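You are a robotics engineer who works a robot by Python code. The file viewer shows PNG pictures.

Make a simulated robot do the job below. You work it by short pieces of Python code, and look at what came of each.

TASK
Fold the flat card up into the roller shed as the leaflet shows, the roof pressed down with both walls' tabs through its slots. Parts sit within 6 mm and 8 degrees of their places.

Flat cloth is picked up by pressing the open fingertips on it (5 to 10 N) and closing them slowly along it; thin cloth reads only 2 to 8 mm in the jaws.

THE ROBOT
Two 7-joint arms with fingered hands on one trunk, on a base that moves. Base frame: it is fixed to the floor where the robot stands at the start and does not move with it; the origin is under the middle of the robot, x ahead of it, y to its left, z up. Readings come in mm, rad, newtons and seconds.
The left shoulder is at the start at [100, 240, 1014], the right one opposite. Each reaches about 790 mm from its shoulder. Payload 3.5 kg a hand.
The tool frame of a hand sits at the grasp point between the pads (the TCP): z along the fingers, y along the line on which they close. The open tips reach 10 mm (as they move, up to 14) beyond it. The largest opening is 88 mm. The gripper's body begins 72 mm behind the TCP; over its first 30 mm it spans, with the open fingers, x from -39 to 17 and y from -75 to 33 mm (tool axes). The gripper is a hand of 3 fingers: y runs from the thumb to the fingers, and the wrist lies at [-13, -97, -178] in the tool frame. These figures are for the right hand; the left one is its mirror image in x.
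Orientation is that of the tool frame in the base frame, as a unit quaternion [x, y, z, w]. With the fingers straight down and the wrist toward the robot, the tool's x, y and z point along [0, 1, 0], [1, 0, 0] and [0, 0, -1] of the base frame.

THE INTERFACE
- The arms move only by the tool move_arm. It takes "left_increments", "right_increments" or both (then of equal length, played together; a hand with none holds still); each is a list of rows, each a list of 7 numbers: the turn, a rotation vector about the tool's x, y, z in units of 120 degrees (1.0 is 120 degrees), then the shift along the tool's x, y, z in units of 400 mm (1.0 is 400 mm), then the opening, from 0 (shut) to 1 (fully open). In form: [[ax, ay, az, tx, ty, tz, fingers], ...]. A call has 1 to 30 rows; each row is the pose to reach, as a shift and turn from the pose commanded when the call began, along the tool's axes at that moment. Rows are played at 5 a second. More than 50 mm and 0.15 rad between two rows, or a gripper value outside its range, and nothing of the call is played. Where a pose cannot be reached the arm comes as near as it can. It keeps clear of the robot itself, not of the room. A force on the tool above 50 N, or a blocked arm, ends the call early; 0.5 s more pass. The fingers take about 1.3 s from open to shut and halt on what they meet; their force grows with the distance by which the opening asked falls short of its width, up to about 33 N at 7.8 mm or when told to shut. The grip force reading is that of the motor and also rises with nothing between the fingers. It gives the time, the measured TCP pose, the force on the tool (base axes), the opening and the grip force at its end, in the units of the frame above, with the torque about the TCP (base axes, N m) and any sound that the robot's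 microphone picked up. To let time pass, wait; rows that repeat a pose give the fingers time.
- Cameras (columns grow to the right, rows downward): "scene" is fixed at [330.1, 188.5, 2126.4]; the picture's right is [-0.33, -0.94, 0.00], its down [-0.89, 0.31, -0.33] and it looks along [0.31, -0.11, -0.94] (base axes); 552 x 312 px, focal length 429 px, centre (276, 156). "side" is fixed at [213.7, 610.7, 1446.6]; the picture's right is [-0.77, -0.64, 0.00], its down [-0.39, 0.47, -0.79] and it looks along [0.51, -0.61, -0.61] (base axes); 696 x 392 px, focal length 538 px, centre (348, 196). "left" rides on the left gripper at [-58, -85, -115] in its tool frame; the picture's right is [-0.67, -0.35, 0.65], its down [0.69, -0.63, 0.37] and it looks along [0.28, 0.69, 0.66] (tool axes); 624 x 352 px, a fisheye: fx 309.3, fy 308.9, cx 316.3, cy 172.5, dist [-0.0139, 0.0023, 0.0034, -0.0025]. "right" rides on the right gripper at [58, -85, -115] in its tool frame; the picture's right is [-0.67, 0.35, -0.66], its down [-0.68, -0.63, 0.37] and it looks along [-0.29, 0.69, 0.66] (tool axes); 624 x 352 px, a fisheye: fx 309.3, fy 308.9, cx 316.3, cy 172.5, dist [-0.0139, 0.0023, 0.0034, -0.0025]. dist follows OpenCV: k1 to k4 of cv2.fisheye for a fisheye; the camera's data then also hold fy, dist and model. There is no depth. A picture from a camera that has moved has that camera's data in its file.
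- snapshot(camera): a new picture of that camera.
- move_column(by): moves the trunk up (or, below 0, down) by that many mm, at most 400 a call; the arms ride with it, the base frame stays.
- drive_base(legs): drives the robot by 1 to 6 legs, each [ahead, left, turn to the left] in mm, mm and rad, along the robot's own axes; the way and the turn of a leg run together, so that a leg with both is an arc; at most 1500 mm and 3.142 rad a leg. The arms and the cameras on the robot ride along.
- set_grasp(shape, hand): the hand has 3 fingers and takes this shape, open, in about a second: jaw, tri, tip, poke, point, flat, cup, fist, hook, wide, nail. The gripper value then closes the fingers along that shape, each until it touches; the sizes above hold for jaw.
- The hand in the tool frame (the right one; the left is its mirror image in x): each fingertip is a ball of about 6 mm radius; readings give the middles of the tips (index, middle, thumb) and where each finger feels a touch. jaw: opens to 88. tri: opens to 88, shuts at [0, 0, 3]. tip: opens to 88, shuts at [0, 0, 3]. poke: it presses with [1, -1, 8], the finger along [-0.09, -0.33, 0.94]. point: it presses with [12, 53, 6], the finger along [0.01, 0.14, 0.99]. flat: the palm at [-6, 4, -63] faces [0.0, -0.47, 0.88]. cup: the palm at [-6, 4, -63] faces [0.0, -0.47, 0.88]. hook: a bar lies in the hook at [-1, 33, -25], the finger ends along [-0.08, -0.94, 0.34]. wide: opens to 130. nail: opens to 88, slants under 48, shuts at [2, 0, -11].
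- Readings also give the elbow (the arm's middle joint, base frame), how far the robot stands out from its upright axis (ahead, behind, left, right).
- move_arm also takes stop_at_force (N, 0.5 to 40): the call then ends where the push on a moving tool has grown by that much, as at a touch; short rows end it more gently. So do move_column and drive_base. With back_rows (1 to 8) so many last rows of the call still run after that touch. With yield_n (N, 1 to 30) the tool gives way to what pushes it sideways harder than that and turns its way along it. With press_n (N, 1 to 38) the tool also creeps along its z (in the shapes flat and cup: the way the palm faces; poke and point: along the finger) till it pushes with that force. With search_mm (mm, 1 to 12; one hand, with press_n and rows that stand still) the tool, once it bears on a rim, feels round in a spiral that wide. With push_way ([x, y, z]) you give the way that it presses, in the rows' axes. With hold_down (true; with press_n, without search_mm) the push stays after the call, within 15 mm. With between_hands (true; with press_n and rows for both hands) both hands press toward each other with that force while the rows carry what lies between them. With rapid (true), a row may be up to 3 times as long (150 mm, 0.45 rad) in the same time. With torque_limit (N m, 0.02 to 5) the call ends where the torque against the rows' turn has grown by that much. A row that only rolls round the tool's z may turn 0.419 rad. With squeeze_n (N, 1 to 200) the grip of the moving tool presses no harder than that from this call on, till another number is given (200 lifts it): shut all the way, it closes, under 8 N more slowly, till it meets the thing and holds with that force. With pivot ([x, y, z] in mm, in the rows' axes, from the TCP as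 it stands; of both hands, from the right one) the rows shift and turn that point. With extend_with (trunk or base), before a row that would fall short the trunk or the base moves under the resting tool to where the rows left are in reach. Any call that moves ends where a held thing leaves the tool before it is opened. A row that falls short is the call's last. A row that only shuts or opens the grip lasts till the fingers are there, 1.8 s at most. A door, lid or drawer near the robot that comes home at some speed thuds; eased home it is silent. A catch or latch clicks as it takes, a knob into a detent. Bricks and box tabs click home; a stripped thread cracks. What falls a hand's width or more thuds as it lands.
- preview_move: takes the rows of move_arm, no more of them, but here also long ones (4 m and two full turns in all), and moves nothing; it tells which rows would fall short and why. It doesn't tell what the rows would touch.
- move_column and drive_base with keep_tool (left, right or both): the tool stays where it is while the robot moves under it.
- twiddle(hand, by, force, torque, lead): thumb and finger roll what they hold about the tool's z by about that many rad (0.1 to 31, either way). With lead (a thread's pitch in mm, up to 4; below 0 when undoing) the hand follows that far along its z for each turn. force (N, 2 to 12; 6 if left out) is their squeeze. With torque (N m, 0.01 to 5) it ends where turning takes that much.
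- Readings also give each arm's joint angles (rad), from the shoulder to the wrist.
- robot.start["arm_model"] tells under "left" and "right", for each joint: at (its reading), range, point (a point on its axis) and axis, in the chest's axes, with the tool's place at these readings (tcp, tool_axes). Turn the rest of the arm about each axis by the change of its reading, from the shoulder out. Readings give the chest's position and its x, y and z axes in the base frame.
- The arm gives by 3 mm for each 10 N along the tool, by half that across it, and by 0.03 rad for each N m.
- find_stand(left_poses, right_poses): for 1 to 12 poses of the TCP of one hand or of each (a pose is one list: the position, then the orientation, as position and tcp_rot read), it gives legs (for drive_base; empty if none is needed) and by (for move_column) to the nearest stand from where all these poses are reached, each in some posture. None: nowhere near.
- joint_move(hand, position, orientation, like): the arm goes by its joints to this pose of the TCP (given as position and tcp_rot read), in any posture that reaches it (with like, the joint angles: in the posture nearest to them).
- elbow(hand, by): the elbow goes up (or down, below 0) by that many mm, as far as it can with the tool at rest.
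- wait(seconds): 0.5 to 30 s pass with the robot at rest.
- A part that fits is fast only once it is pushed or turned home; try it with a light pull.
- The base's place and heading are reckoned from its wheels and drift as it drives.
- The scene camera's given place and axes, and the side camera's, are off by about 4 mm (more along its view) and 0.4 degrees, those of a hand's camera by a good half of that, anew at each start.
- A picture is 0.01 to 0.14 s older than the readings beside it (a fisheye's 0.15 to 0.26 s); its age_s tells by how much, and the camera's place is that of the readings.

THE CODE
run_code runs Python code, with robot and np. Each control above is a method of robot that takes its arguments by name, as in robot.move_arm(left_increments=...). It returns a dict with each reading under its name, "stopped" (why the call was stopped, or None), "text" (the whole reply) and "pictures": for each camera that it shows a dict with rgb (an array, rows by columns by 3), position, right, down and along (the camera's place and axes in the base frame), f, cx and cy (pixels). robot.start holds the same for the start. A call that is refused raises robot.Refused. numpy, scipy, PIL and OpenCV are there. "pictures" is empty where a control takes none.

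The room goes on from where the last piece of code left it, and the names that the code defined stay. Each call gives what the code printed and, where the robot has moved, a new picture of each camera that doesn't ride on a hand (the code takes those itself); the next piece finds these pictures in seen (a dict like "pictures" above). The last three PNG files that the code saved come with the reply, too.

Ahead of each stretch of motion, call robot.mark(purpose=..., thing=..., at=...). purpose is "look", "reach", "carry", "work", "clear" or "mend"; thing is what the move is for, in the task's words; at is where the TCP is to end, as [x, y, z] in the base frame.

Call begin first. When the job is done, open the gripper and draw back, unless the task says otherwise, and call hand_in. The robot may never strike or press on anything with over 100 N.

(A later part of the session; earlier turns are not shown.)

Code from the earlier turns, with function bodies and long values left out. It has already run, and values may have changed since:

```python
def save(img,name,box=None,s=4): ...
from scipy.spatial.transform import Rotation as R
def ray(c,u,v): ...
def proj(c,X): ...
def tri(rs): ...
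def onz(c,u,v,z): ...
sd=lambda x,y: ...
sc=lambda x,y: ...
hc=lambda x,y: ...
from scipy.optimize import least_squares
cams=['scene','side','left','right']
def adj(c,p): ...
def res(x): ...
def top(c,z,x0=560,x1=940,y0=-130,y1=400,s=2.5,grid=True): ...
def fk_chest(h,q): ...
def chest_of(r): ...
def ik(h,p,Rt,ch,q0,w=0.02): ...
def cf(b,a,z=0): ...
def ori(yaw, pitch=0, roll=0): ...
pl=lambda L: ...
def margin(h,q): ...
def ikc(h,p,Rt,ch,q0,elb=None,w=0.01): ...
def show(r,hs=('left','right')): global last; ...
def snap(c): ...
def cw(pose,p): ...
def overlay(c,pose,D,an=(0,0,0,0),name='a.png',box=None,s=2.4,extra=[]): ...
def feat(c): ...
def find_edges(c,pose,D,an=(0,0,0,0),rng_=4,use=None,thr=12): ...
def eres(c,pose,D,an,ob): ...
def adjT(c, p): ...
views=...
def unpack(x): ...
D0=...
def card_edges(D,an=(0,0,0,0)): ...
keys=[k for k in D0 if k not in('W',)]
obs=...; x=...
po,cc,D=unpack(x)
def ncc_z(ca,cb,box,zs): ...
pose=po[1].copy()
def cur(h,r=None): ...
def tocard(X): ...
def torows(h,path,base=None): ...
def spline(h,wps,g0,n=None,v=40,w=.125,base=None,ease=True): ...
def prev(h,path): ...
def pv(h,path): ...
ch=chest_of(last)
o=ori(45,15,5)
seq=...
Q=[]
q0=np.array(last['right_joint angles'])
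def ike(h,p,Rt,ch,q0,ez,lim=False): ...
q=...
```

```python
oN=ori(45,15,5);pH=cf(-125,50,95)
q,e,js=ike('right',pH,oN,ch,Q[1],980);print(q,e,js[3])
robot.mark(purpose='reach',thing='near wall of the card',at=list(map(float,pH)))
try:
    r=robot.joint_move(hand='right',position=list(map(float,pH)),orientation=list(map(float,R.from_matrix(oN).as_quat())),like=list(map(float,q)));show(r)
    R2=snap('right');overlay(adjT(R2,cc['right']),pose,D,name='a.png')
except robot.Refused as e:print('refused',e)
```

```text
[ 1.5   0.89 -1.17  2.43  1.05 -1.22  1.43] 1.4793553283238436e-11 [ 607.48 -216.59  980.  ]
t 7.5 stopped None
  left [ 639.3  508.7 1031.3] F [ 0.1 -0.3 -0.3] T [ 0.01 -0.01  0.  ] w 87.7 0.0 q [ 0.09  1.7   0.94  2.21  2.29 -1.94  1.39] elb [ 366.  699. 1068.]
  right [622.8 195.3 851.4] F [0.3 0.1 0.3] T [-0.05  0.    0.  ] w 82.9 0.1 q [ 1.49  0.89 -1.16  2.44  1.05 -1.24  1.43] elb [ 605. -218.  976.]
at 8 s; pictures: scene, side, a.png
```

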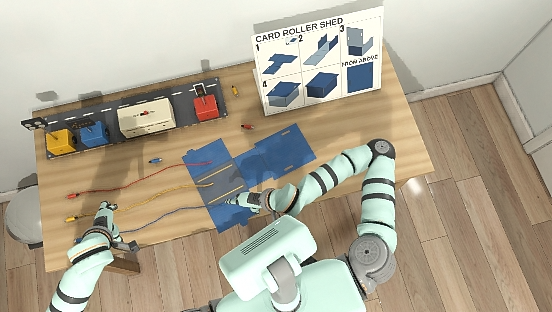

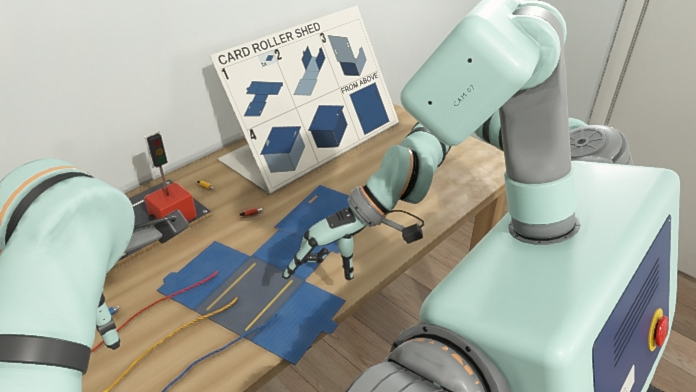

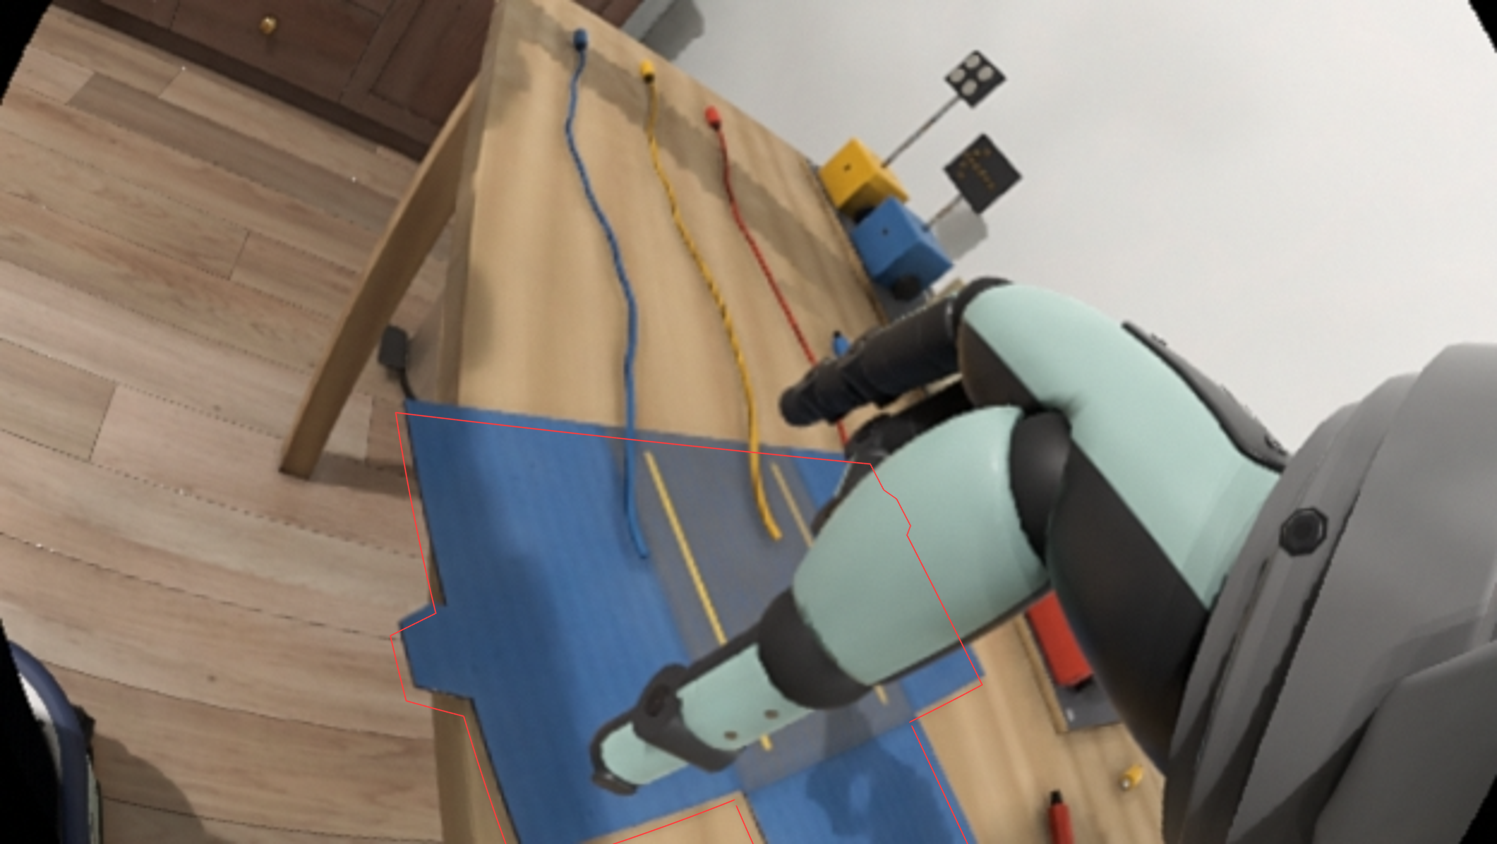

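```python
R2b=snap('right');print(R2['position'],R2b['position'],R2['age_s'],R2b['age_s'])
overlay(adjT(R2b,cc['right']),pose,D,name='a.png')
save(R2b['rgb'],'b.png',(150,150,340,352),7)
```

```text
[516.  132.3 943.9] [516.  132.3 943.9] 0.173 0.173
at 8 s; pictures: a.png, b.png
```

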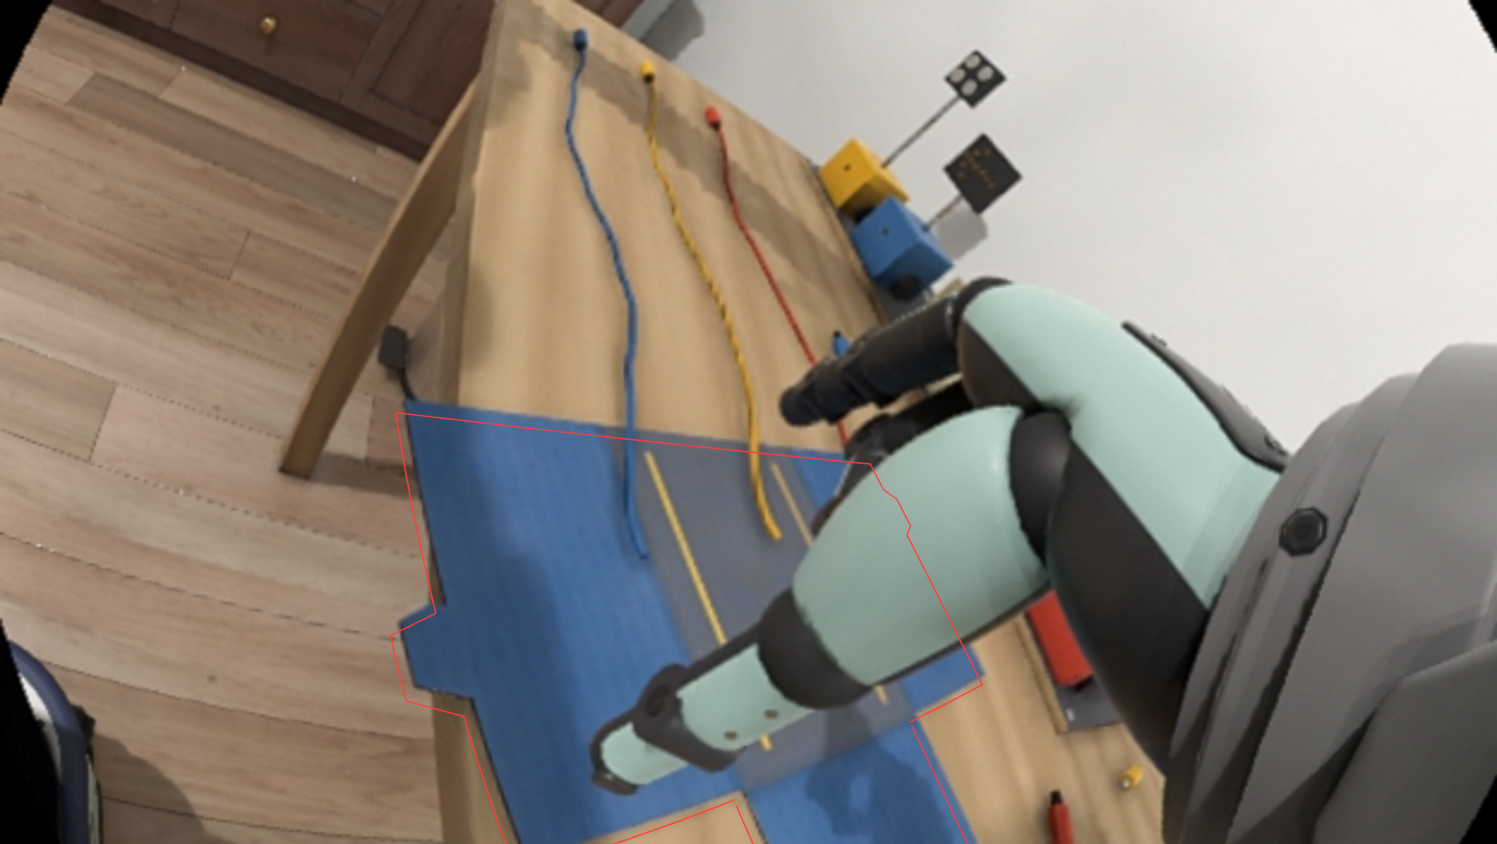

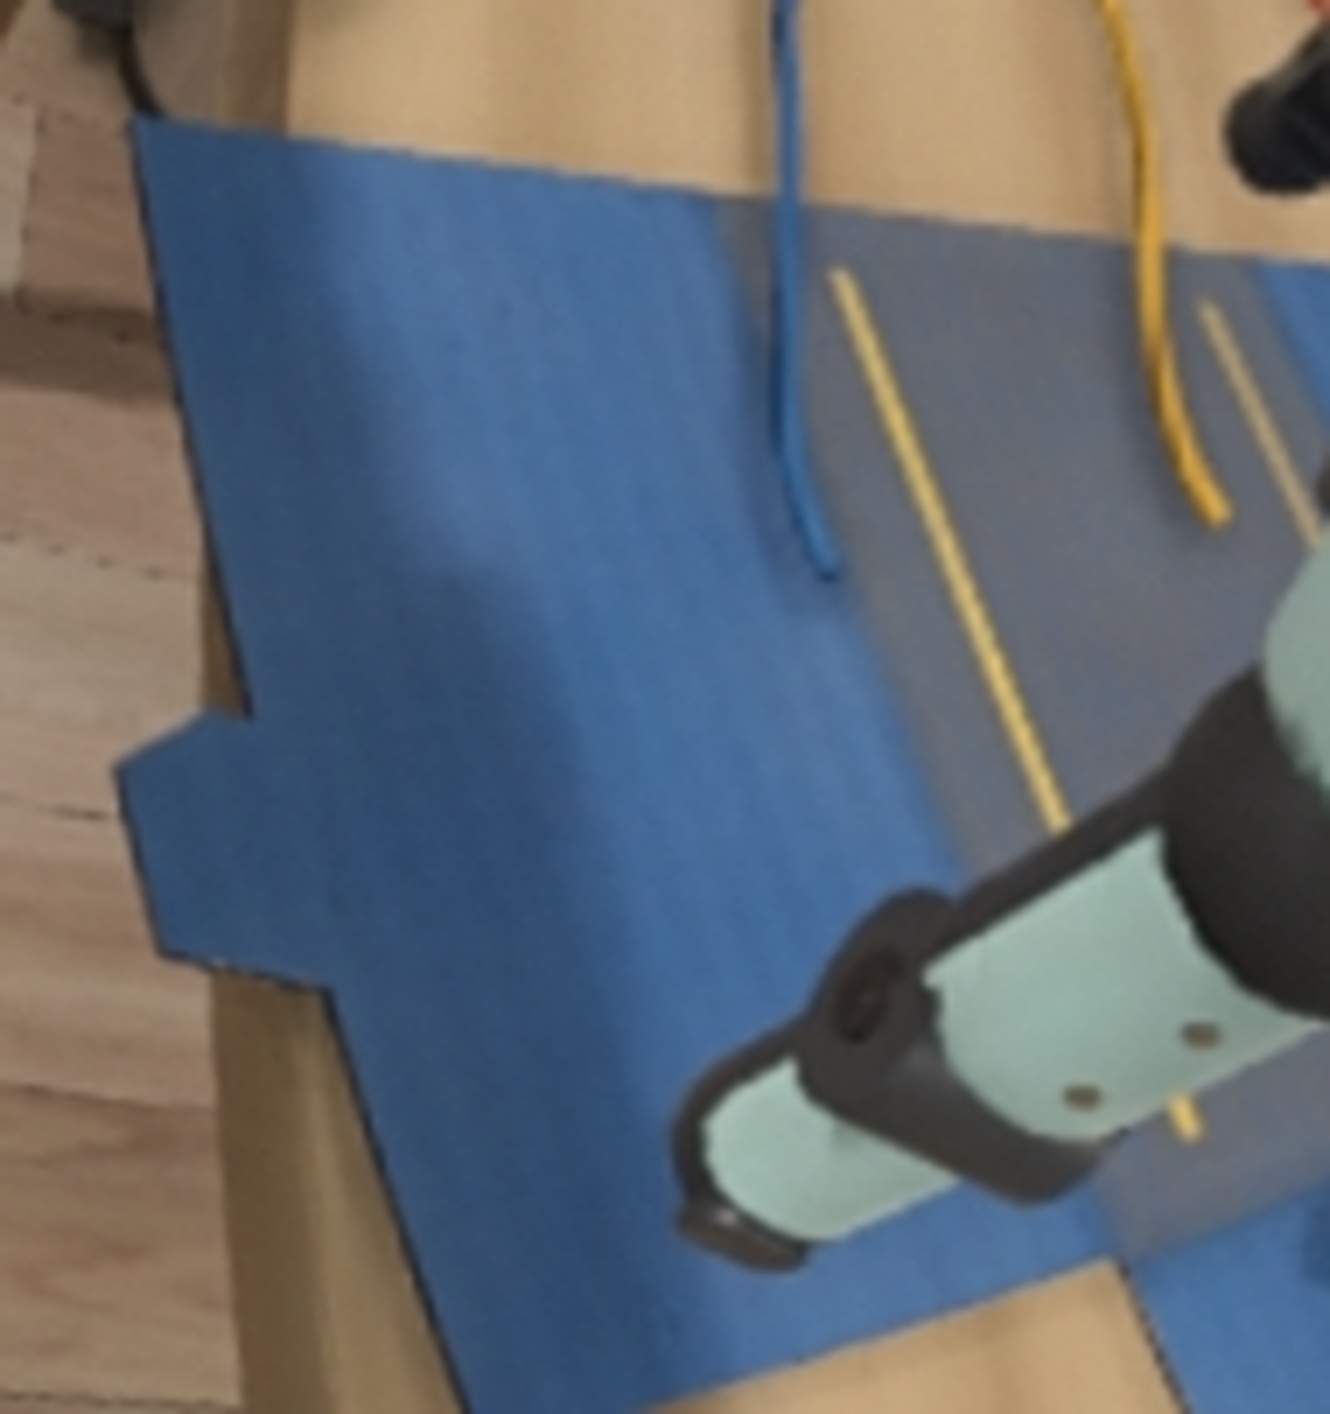

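```python
def fit_view(c,pose,D,an=(0,0,0,0),use=None,rs=(7,4,2,1.5),free=(0,1,2,3)):
    p=pose.copy();free=list(free)
    for rg in rs:
        ob=find_edges(c,p,D,an,rng_=rg,use=use,thr=8)
        def g(z):
            pp=pose.copy();pp[free]+=z;return np.r_[eres(c,pp,D,an,ob)/.5,z/np.array([10,10,3,.1])[free]]
        s=least_squares(g,(p-pose)[free],loss='soft_l1',x_scale='jac');p=pose.copy();p[free]+=s.x
    return p,len(ob),np.std(s.fun)*.5
print(fit_view(adjT(R2b,cc['right']),pose,D,use=lambda n,i:n!='slot'))
print(fit_view(R2b,pose,D,use=lambda n,i:n!='slot'))
p2,_,_=fit_view(adjT(R2b,cc['right']),pose,D,use=lambda n,i:n!='slot')
ob2=find_edges(adjT(R2b,cc['right']),p2,D,rng_=1.5,thr=8,use=lambda n,i:n!='slot')
views2=views+[('right',R2b,1)];obs2=obs+[ob2];nx=len(x)
def f2(y):
    po,cc,D=unpack(y[:nx]);e=y[nx:].reshape(-1,6)
    r=[eres(adjT(adjT(c,cc[n]),e[i]),po[s_],D,(0,0,0,0),ob)/1. for i,((n,c,s_),ob) in enumerate(zip(views2,obs2))]
    for i,c in enumerate(cams):
        s_=1 if i<2 else .6;r+=[cc[c][:3]/(3*s_),cc[c][3:]/(.005*s_)]
    r+=[y[4:7]/[4,4,.01],(y[31:nx]-[D0[k] for k in keys])/3,[y[31]/1.],(e/[.4,.4,.4,.002,.002,.002]).ravel()]
    return np.concatenate(r)
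s=least_squares(f2,np.r_[x,np.zeros(6*len(views2))],x_scale='jac');x=s.x[:nx]
po,cc,D=unpack(x);print(np.std(s.fun),po,np.degrees(po[1][3]));print({k:round(float(v),1) for k,v in D.items()})
for c in cams:print(c,cc[c]*[1,1,1,57,57,57])
print(s.x[nx:].reshape(-1,6)*[1,1,1,57,57,57])
overlay(adjT(R2b,cc['right']),po[1],D,name='a.png')
```

```text
(array([753.86, 167.95, 759.98,   0.15]), 122, np.float64(0.27589213638189936))
(array([754.83, 169.47, 760.76,   0.16]), 121, np.float64(0.28347154646805733))
0.20862820489623685 [array([751.  , 167.02, 761.78,   0.16]), array([751.21, 166.86, 761.78,   0.16])] 8.909134239395758
{'W': 60.5, 'a0': 0.1, 'L': 148.0, 'H': 84.8, 'Tn': 15.8, 'Tf': 10.0, 'tn': 61.6, 'tf': 113.8, 'tw': 15.9, 'tt': 9.3, 'bw': 60.4, 'h2': 87.8, 're': 250.2, 'rw': 73.2, 'sb': 57.6, 'sw': 3.6, 'sl': 14.9, 'sn': 62.1, 'sf': 113.9}
scene [ 0.5   0.85  1.93 -0.14 -0.01 -0.05]
side [ 0.88 -1.97  0.47 -0.   -0.08  0.04]
left [ 0.95 -0.51  1.39 -0.08 -0.08  0.05]
right [ 0.15  0.52 -2.67 -0.09 -0.1   0.04]
[[ 0.01  0.01  0.03 -0.02 -0.   -0.01]
 [ 0.02 -0.04  0.01 -0.   -0.01  0.01]
 [-0.12  0.03  0.04 -0.03 -0.07 -0.01]
 [ 0.1   0.05 -0.08 -0.06  0.02  0.01]
 [ 0.16 -0.06  0.03 -0.01  0.03  0.04]
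 [ 0.1  -0.17 -0.22  0.08 -0.02  0.02]
 [-0.19  0.14  0.17 -0.07 -0.04 -0.02]]
at 8 s; pictures: a.png
```

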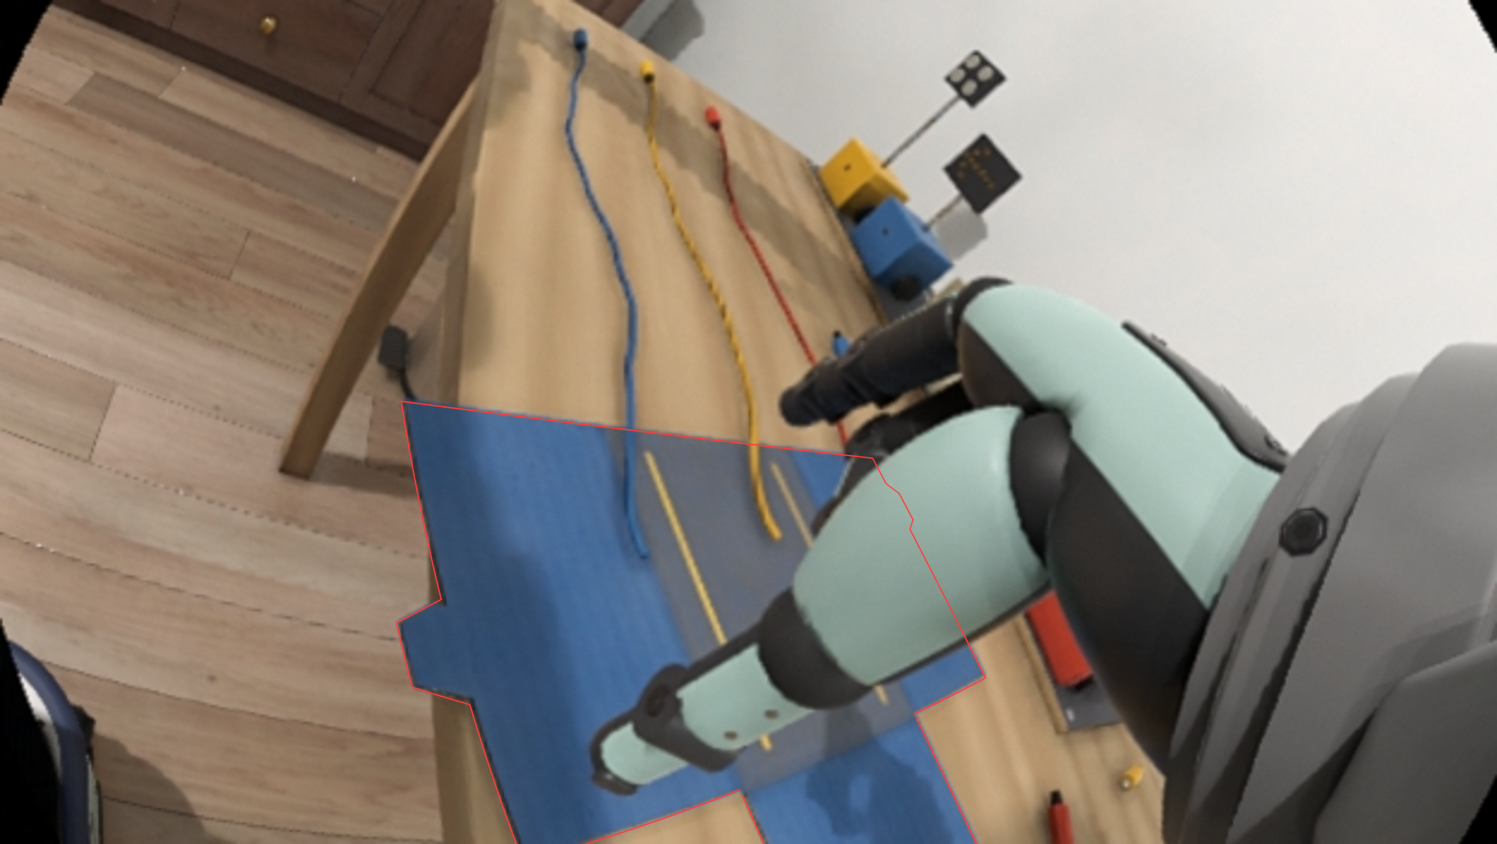

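```python
pose=po[1].copy();pose[2]=761.;O=pose[:3].copy();ang=pose[3]
G={'left':1.,'right':1.}
def mv(left=None,right=None,quiet=False,**kw):
    a={}
    for h,p in(('left',left),('right',right)):
        if p:a[h+'_increments']=torows(h,p)
    r=robot.move_arm(**a,**kw)
    for h,p in(('left',left),('right',right)):
        if p:G[h]=p[-1][2]
    show(r,[h for h,p in(('left',left),('right',right)) if p] if quiet else ('left','right'));return r
oL=ori(-90,25);oN=ori(45,15,5)
pl_=spline('left',[(cf(-8,175,110),ori(-75,20),0),(cf(-4,112,22),oL,0)],1)
pr_=spline('right',[(cf(-160,76,34),oN,.45)],1,n=len(pl_))
print(len(pl_),robot.preview_move(left_increments=torows('left',pl_),right_increments=torows('right',pr_))['text'])
```

```text
15 every row is in reach
left fingertips at the last pose, as now bent (base frame): [[732.0, 231.0, 804.0], [746.0, 232.0, 803.0], [723.0, 321.0, 763.0]]
right fingertips at the last pose, as now bent (base frame): [[609.0, 256.0, 805.0], [581.0, 201.0, 832.0], [552.0, 179.0, 781.0]]
at 8 s; pictures: scene, side
```

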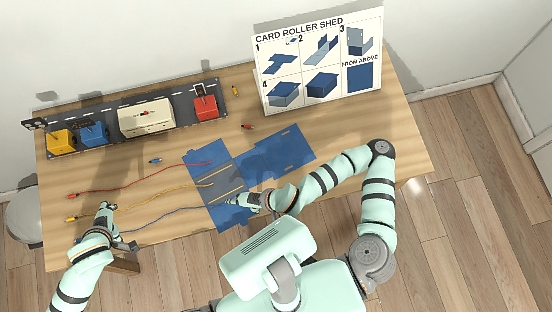

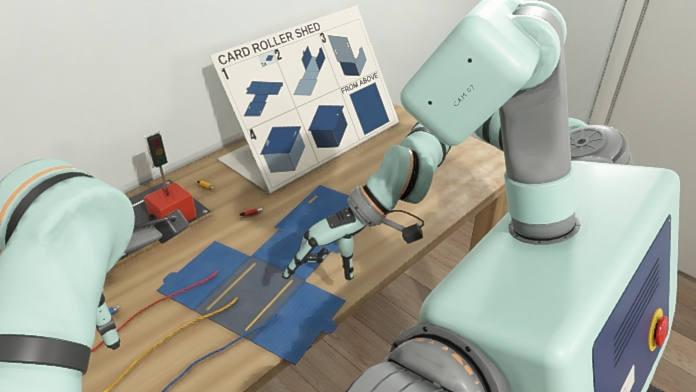

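```python
robot.mark(purpose='reach',thing='base of the card',at=list(map(float,pl_[-1][0])))
r=mv(pl_,pr_);print(r['left_fingertips'],r['right_fingertips'])
def tips(h,r=None):
    r=r or last;p,m=cur(h,r);return tocard(np.array(r[h+'_fingertips'])@m.T+p)
print(tips('left'),tips('right'))
L3=snap('left');R3=snap('right')
overlay(adjT(L3,cc['left']),pose,D,name='a.png');overlay(adjT(R3,cc['right']),pose,D,name='b.png')
```

```text
t 11.7 stopped None
  left [729.7 274.9 784.5] F [-0.7 -0.6  0.1] T [ 0.03 -0.01  0.03] w 0.1 33.2 q [ 0.75  0.93 -0.41  1.89  2.08 -1.14 -0.51] elb [490. 606. 852.]
  right [580.1 217.3 794.8] F [-1.3 -0.8  1.1] T [ 0.   -0.01  0.  ] w 40.8 0.0 q [ 1.34  0.72 -1.27  2.47  0.82 -1.4   1.54] elb [ 600. -186.  910.]
[[-5.5, -4.2, 0.9], [9.6, 2.1, 1.4], [0.2, 6.1, -1.9]] [[1.1, 25.9, -11.1], [-7.2, -3.1, -38.2], [1.0, -26.1, -10.8]]
[[-10.04 113.47  20.91]
 [  5.09 107.61  23.11]
 [ -4.3  105.34  27.8 ]] [[-145.66   92.02   51.3 ]
 [-162.8    59.89   69.12]
 [-181.12   56.58   37.49]]
at 12 s; pictures: scene, side, a.png, b.png
```

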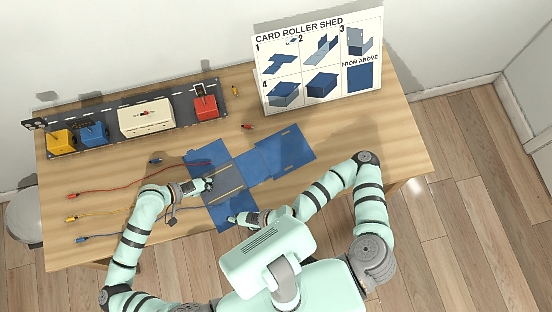

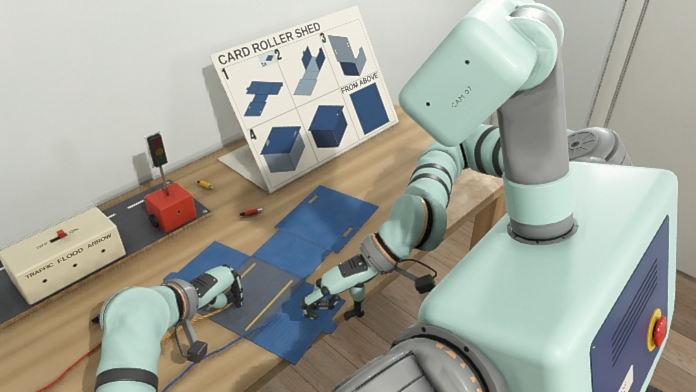

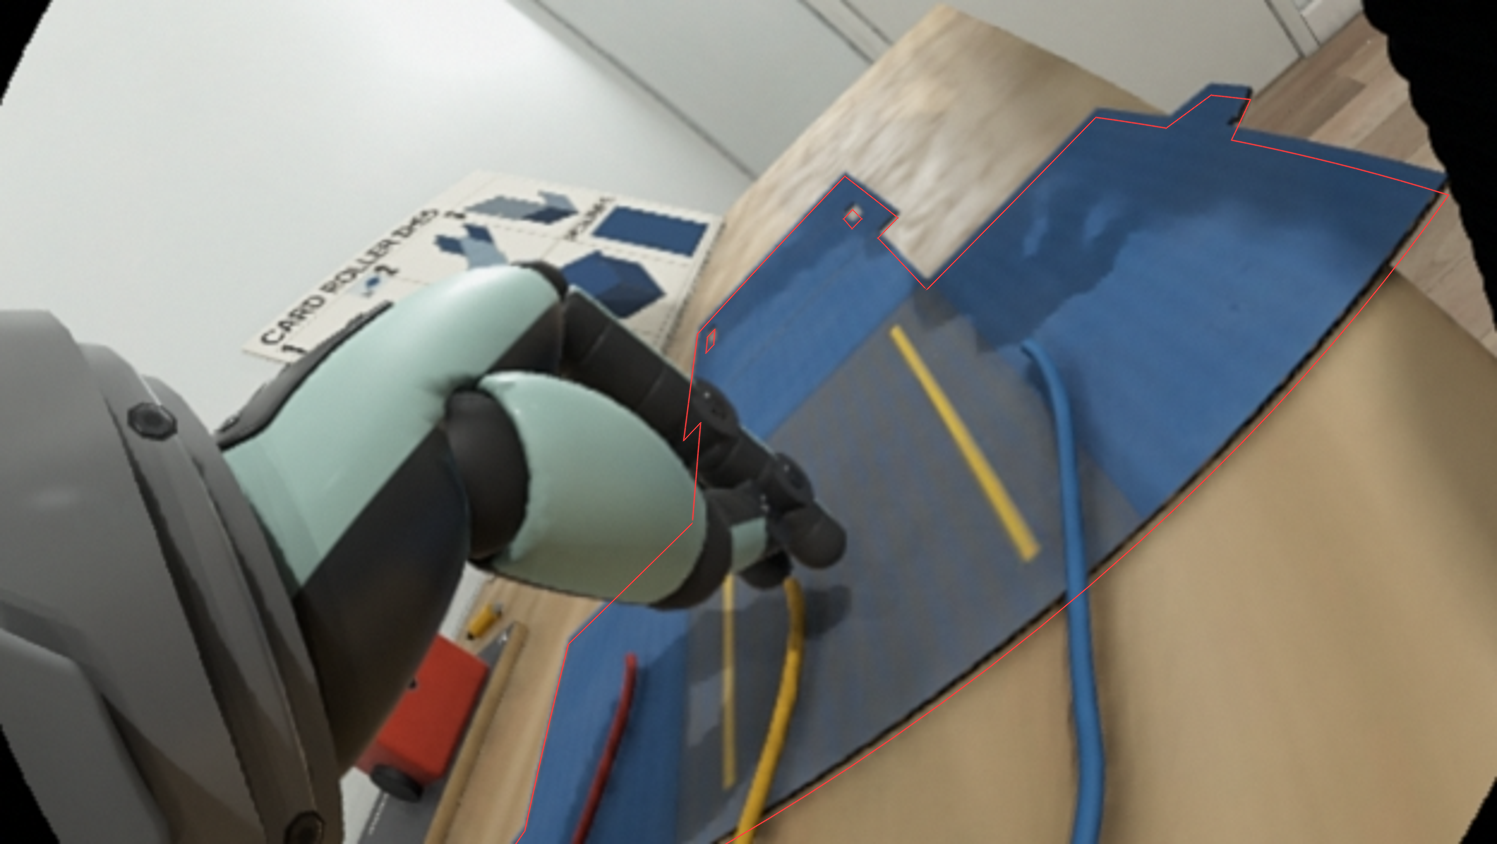

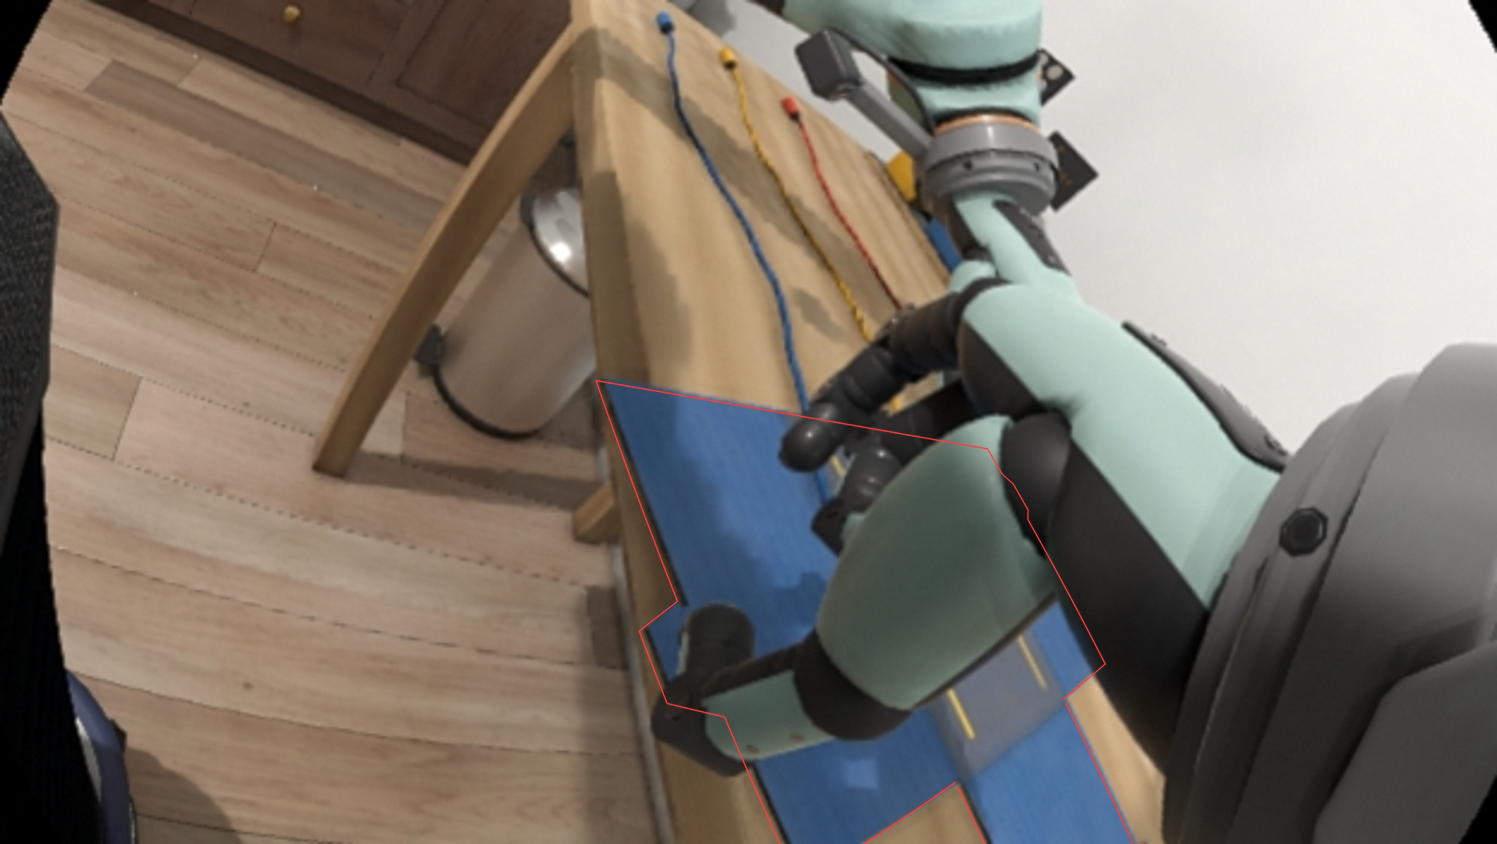

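```python
def totool(h,c,u,v,x=0,r=None):
    p,m=cur(h,r);o,d=ray(c,u,v);o=m.T@(o-p);d=m.T@d;return o+d*(x-o[0])/d[0]
c=adjT(R3,cc['right']);p,m=cur('right')
for nm,uv in dict(ip=(700,725),tip=(722,636),tipend=(722,603),idx=(805,447),idxend=(783,468),dip=(850,395)).items():print(nm,totool('right',c,uv[0]/2.4,uv[1]/2.4,1))
print(proj(c,np.array(last['right_fingertips'])@m.T+p)*2.4)
g=(np.clip(R3['rgb']/255.*1.6,0,1)**.7*255).astype(np.uint8)
save(g,'a.png',(250,130,420,340),6)
save(seen['side']['rgb'],'b.png',(280,240,400,345),11)
print(fit_view(adjT(L3,cc['left']),pose,D,use=lambda n,i:n!='slot',rs=(7,5,3,2)))
print(fit_view(c,pose,D,use=lambda n,i:n!='slot',rs=(4,3,2)))
save(L3['rgb'],'c.png',(400,20,624,260),5)
```

```text
ip [  1.   -46.63 -24.16]
tip [  1.   -28.23 -18.45]
tipend [  1.   -19.74 -13.31]
idx [  1.    21.62 -16.48]
idxend [  1.    17.29 -11.65]
dip [  1.    34.43 -25.01]
[[793.73 442.04]
 [877.72 528.8 ]
 [699.96 632.7 ]]
(array([748.24, 166.85, 762.62,   0.16]), 179, np.float64(0.2596555570553479))
(array([751.23, 166.87, 762.47,   0.16]), 66, np.float64(0.2785372197480266))
at 12 s; pictures: a.png, b.png, c.png
```

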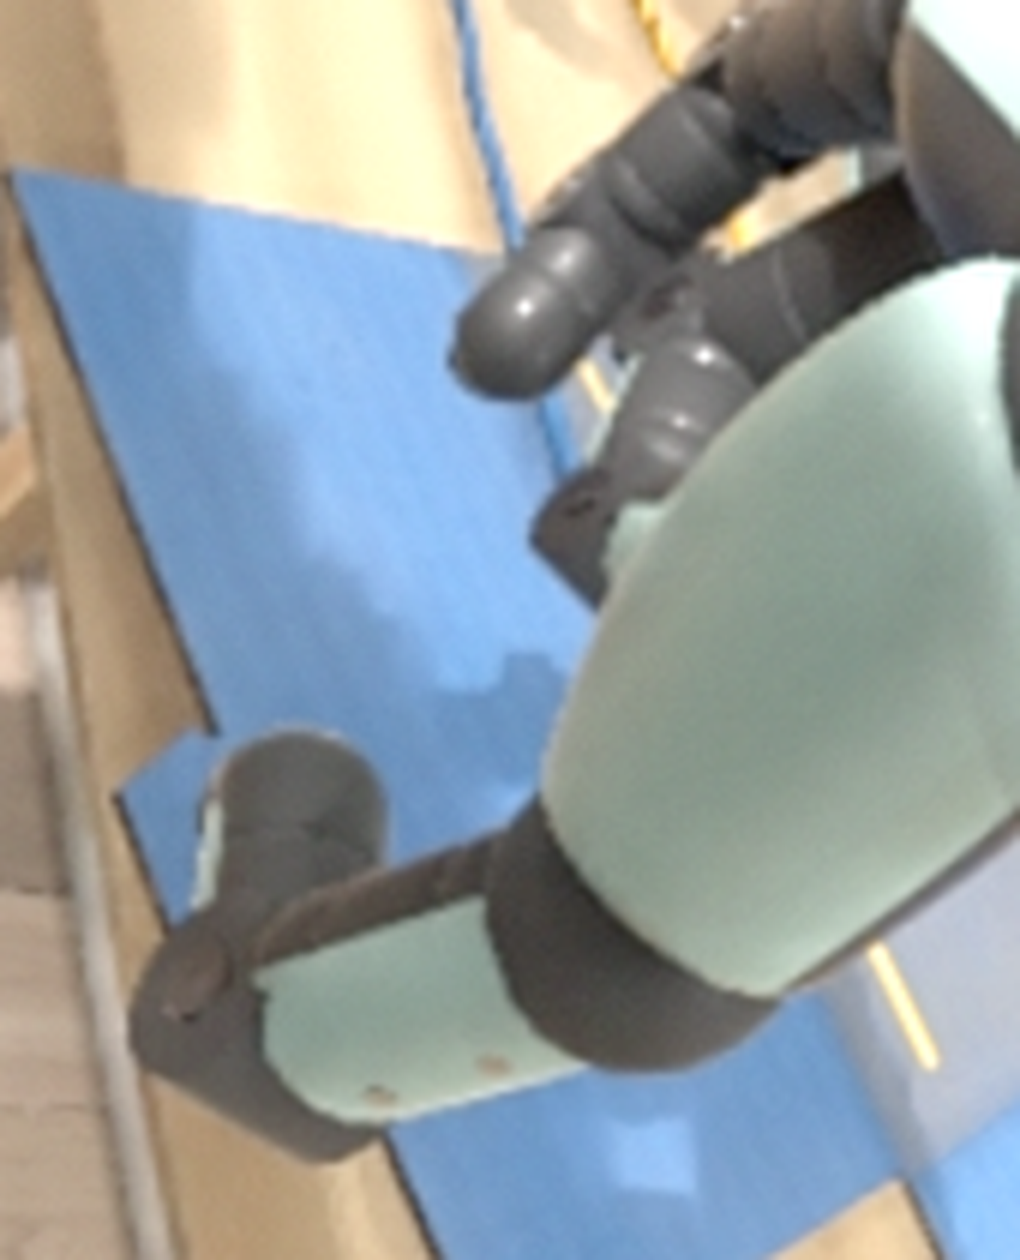

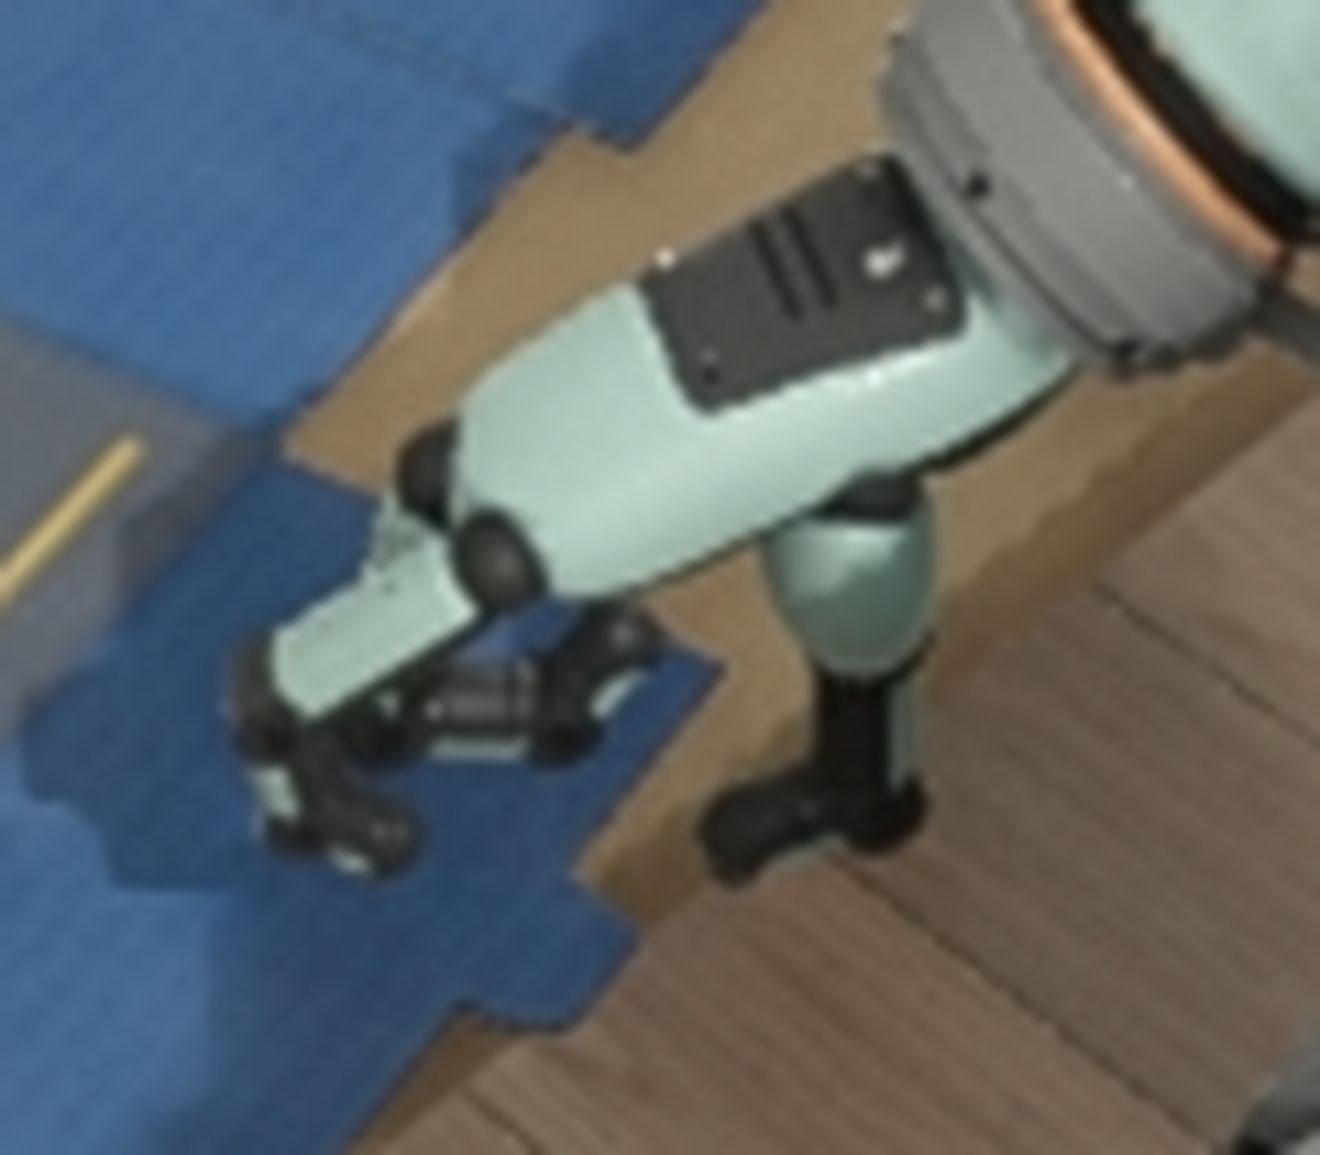

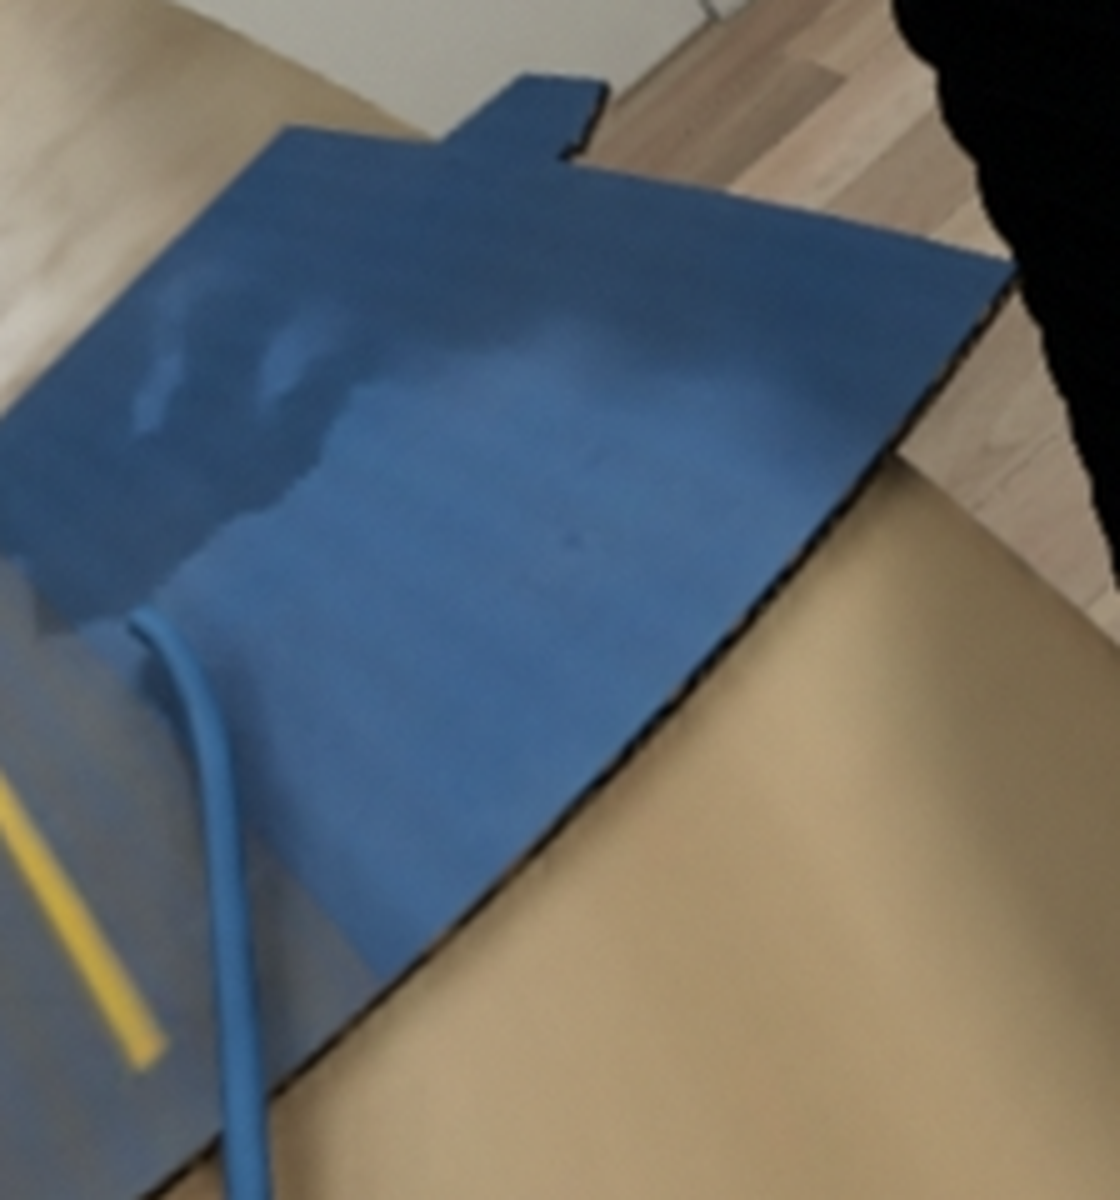

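```python
p,m=cur('left');db=cf(-3,0)-cf(0,0)
path=[(p+db*min(1,(i+1)/2)+[0,0,-min(i+1,2)*2.5],m,0) for i in range(7)]
robot.mark(purpose='work',thing='base of the card',at=list(map(float,p+db+[0,0,-13])))
r=mv(left=path,press_n=12,hold_down=True,push_way=list(map(float,m.T@[0,0,-1.])))
print(r['text']);print(tips('left'))
```

```text
t 13.3 stopped None
  left [726.2 276.2 769.8] F [-0.6  1.  11.1] T [-0.01  0.1  -0.02] w 0.1 33.5 q [ 0.72  0.91 -0.41  1.88  2.06 -1.13 -0.55] elb [481. 606. 846.]
  right [579.9 216.8 794.1] F [-0.6  0.3 -0.2] T [-0.01  0.03 -0.04] w 40.8 0.0 q [ 1.35  0.72 -1.27  2.46  0.84 -1.41  1.55] elb [ 604. -185.  910.]
t: 13.3
left_position: [726.2, 276.2, 769.8]
left_tcp_rot: [0.973, 0.078, 0.016, 0.217]
left_wrist_force: [-0.6, 1.0, 11.1]
left_mean force: [1.39, 0.64, 10.66]
left_still pressing with: 12
left_wrist_torque: [-0.01, 0.1, -0.02]
left_grip_width: 0.1
left_grip_force: 33.5
left_shape: jaw
left_fingertips: [[-5.5, -4.2, 0.9], [9.6, 2.1, 1.4], [0.8, 8.2, -2.5]]
left_touch: [[-5.9, -1.3, 2.1], -, -]
left_joint angles: [0.723, 0.909, -0.412, 1.878, 2.065, -1.134, -0.545]
left_elbow: [481.3, 606.5, 845.9]
right_position: [579.9, 216.8, 794.1]
right_tcp_rot: [0.302, 0.944, 0.135, -0.001]
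right_wrist_force: [-0.6, 0.3, -0.2]
right_mean force: [0.1, -0.07, 0.04]
right_wrist_torque: [-0.01, 0.03, -0.04]
right_grip_width: 40.8
right_grip_force: 0.0
right_shape: nail
right_fingertips: [[1.1, 25.9, -11.1], [-7.2, -3.1, -38.2], [1.0, -26.1, -10.8]]
right_joint angles: [1.347, 0.719, -1.272, 2.463, 0.836, -1.407, 1.546]
right_elbow: [604.0, -185.1, 910.2]
left joints allow a turn about the tool's z of: [3.84, -2.269]
trunk travel left (down, up): [-114.0, 341.0]
robot x, y, heading: [223.8, 162.8, -0.01]
stands out: [543.0, 256.0, 524.0, 407.0]
chest position: [287.0, 162.6, 1024.0]
chest axes: [[0.9523, -0.0065, -0.3051], [0.0067, 1.0, -0.0005], [0.3051, -0.0016, 0.9523]]
[[-13.3  115.29   6.22]
 [  1.83 109.43   8.4 ]
 [ -6.94 105.53  14.54]]
at 13 s; pictures: scene, side
```

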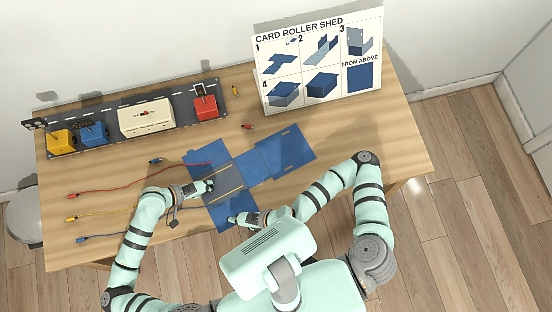

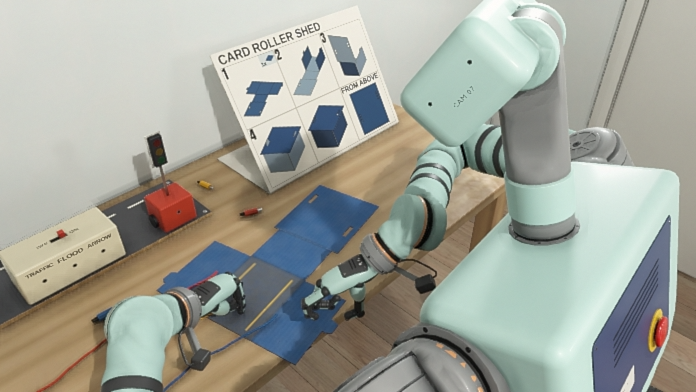

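```python
pose=np.array([751.2,166.9,762.2,ang]);O=pose[:3].copy()
TH=np.array([1,-26.1,-10.8]);IX=np.array([1.1,25.9,-11.1])
def at(tip,X,m,g=.45):return (X-m@tip,m,g)
oN=ori(50,24,5)
wp=[at(TH,cf(-176,60,8),oN),at(TH,cf(-172,61,-9),oN),at(TH,cf(-155,62,-10),oN)]
pa=spline('right',wp,.45,n=7);t=prev('right',pa);print(t)
if t.startswith('every'):
    robot.mark(purpose='reach',thing="near wall's tab",at=list(map(float,pa[-1][0])))
    r=mv(right=pa);print(tips('right'),r.get('right_touch'))
    R4=snap('right');overlay(adjT(R4,cc['right']),pose,D,name='a.png')
```

```text
every row is in reach
right fingertips at the last pose, as now bent (base frame): [[614.0, 245.0, 774.0], [604.0, 207.0, 787.0], [590.0, 204.0, 753.0]]
t 15.1 stopped None
  left [726.3 276.1 769.8] F [-0.1  0.9 11.4] T [ 0.03  0.12 -0.04] w 0.1 32.6 q [ 0.72  0.91 -0.41  1.87  2.06 -1.14 -0.55] elb [486. 607. 846.]
  right [602.3 228.4 753.6] F [ 0.3 -0.2 -0.8] T [-0.02 -0.01 -0.02] w 40.8 0.2 q [ 1.18  0.76 -1.33  2.31  0.44 -0.97  1.31] elb [ 574. -208.  881.]
[[-125.32   98.51   12.11]
 [-140.97   63.14   24.29]
 [-155.75   62.18   -9.29]] None
at 15 s; pictures: scene, side, a.png
```

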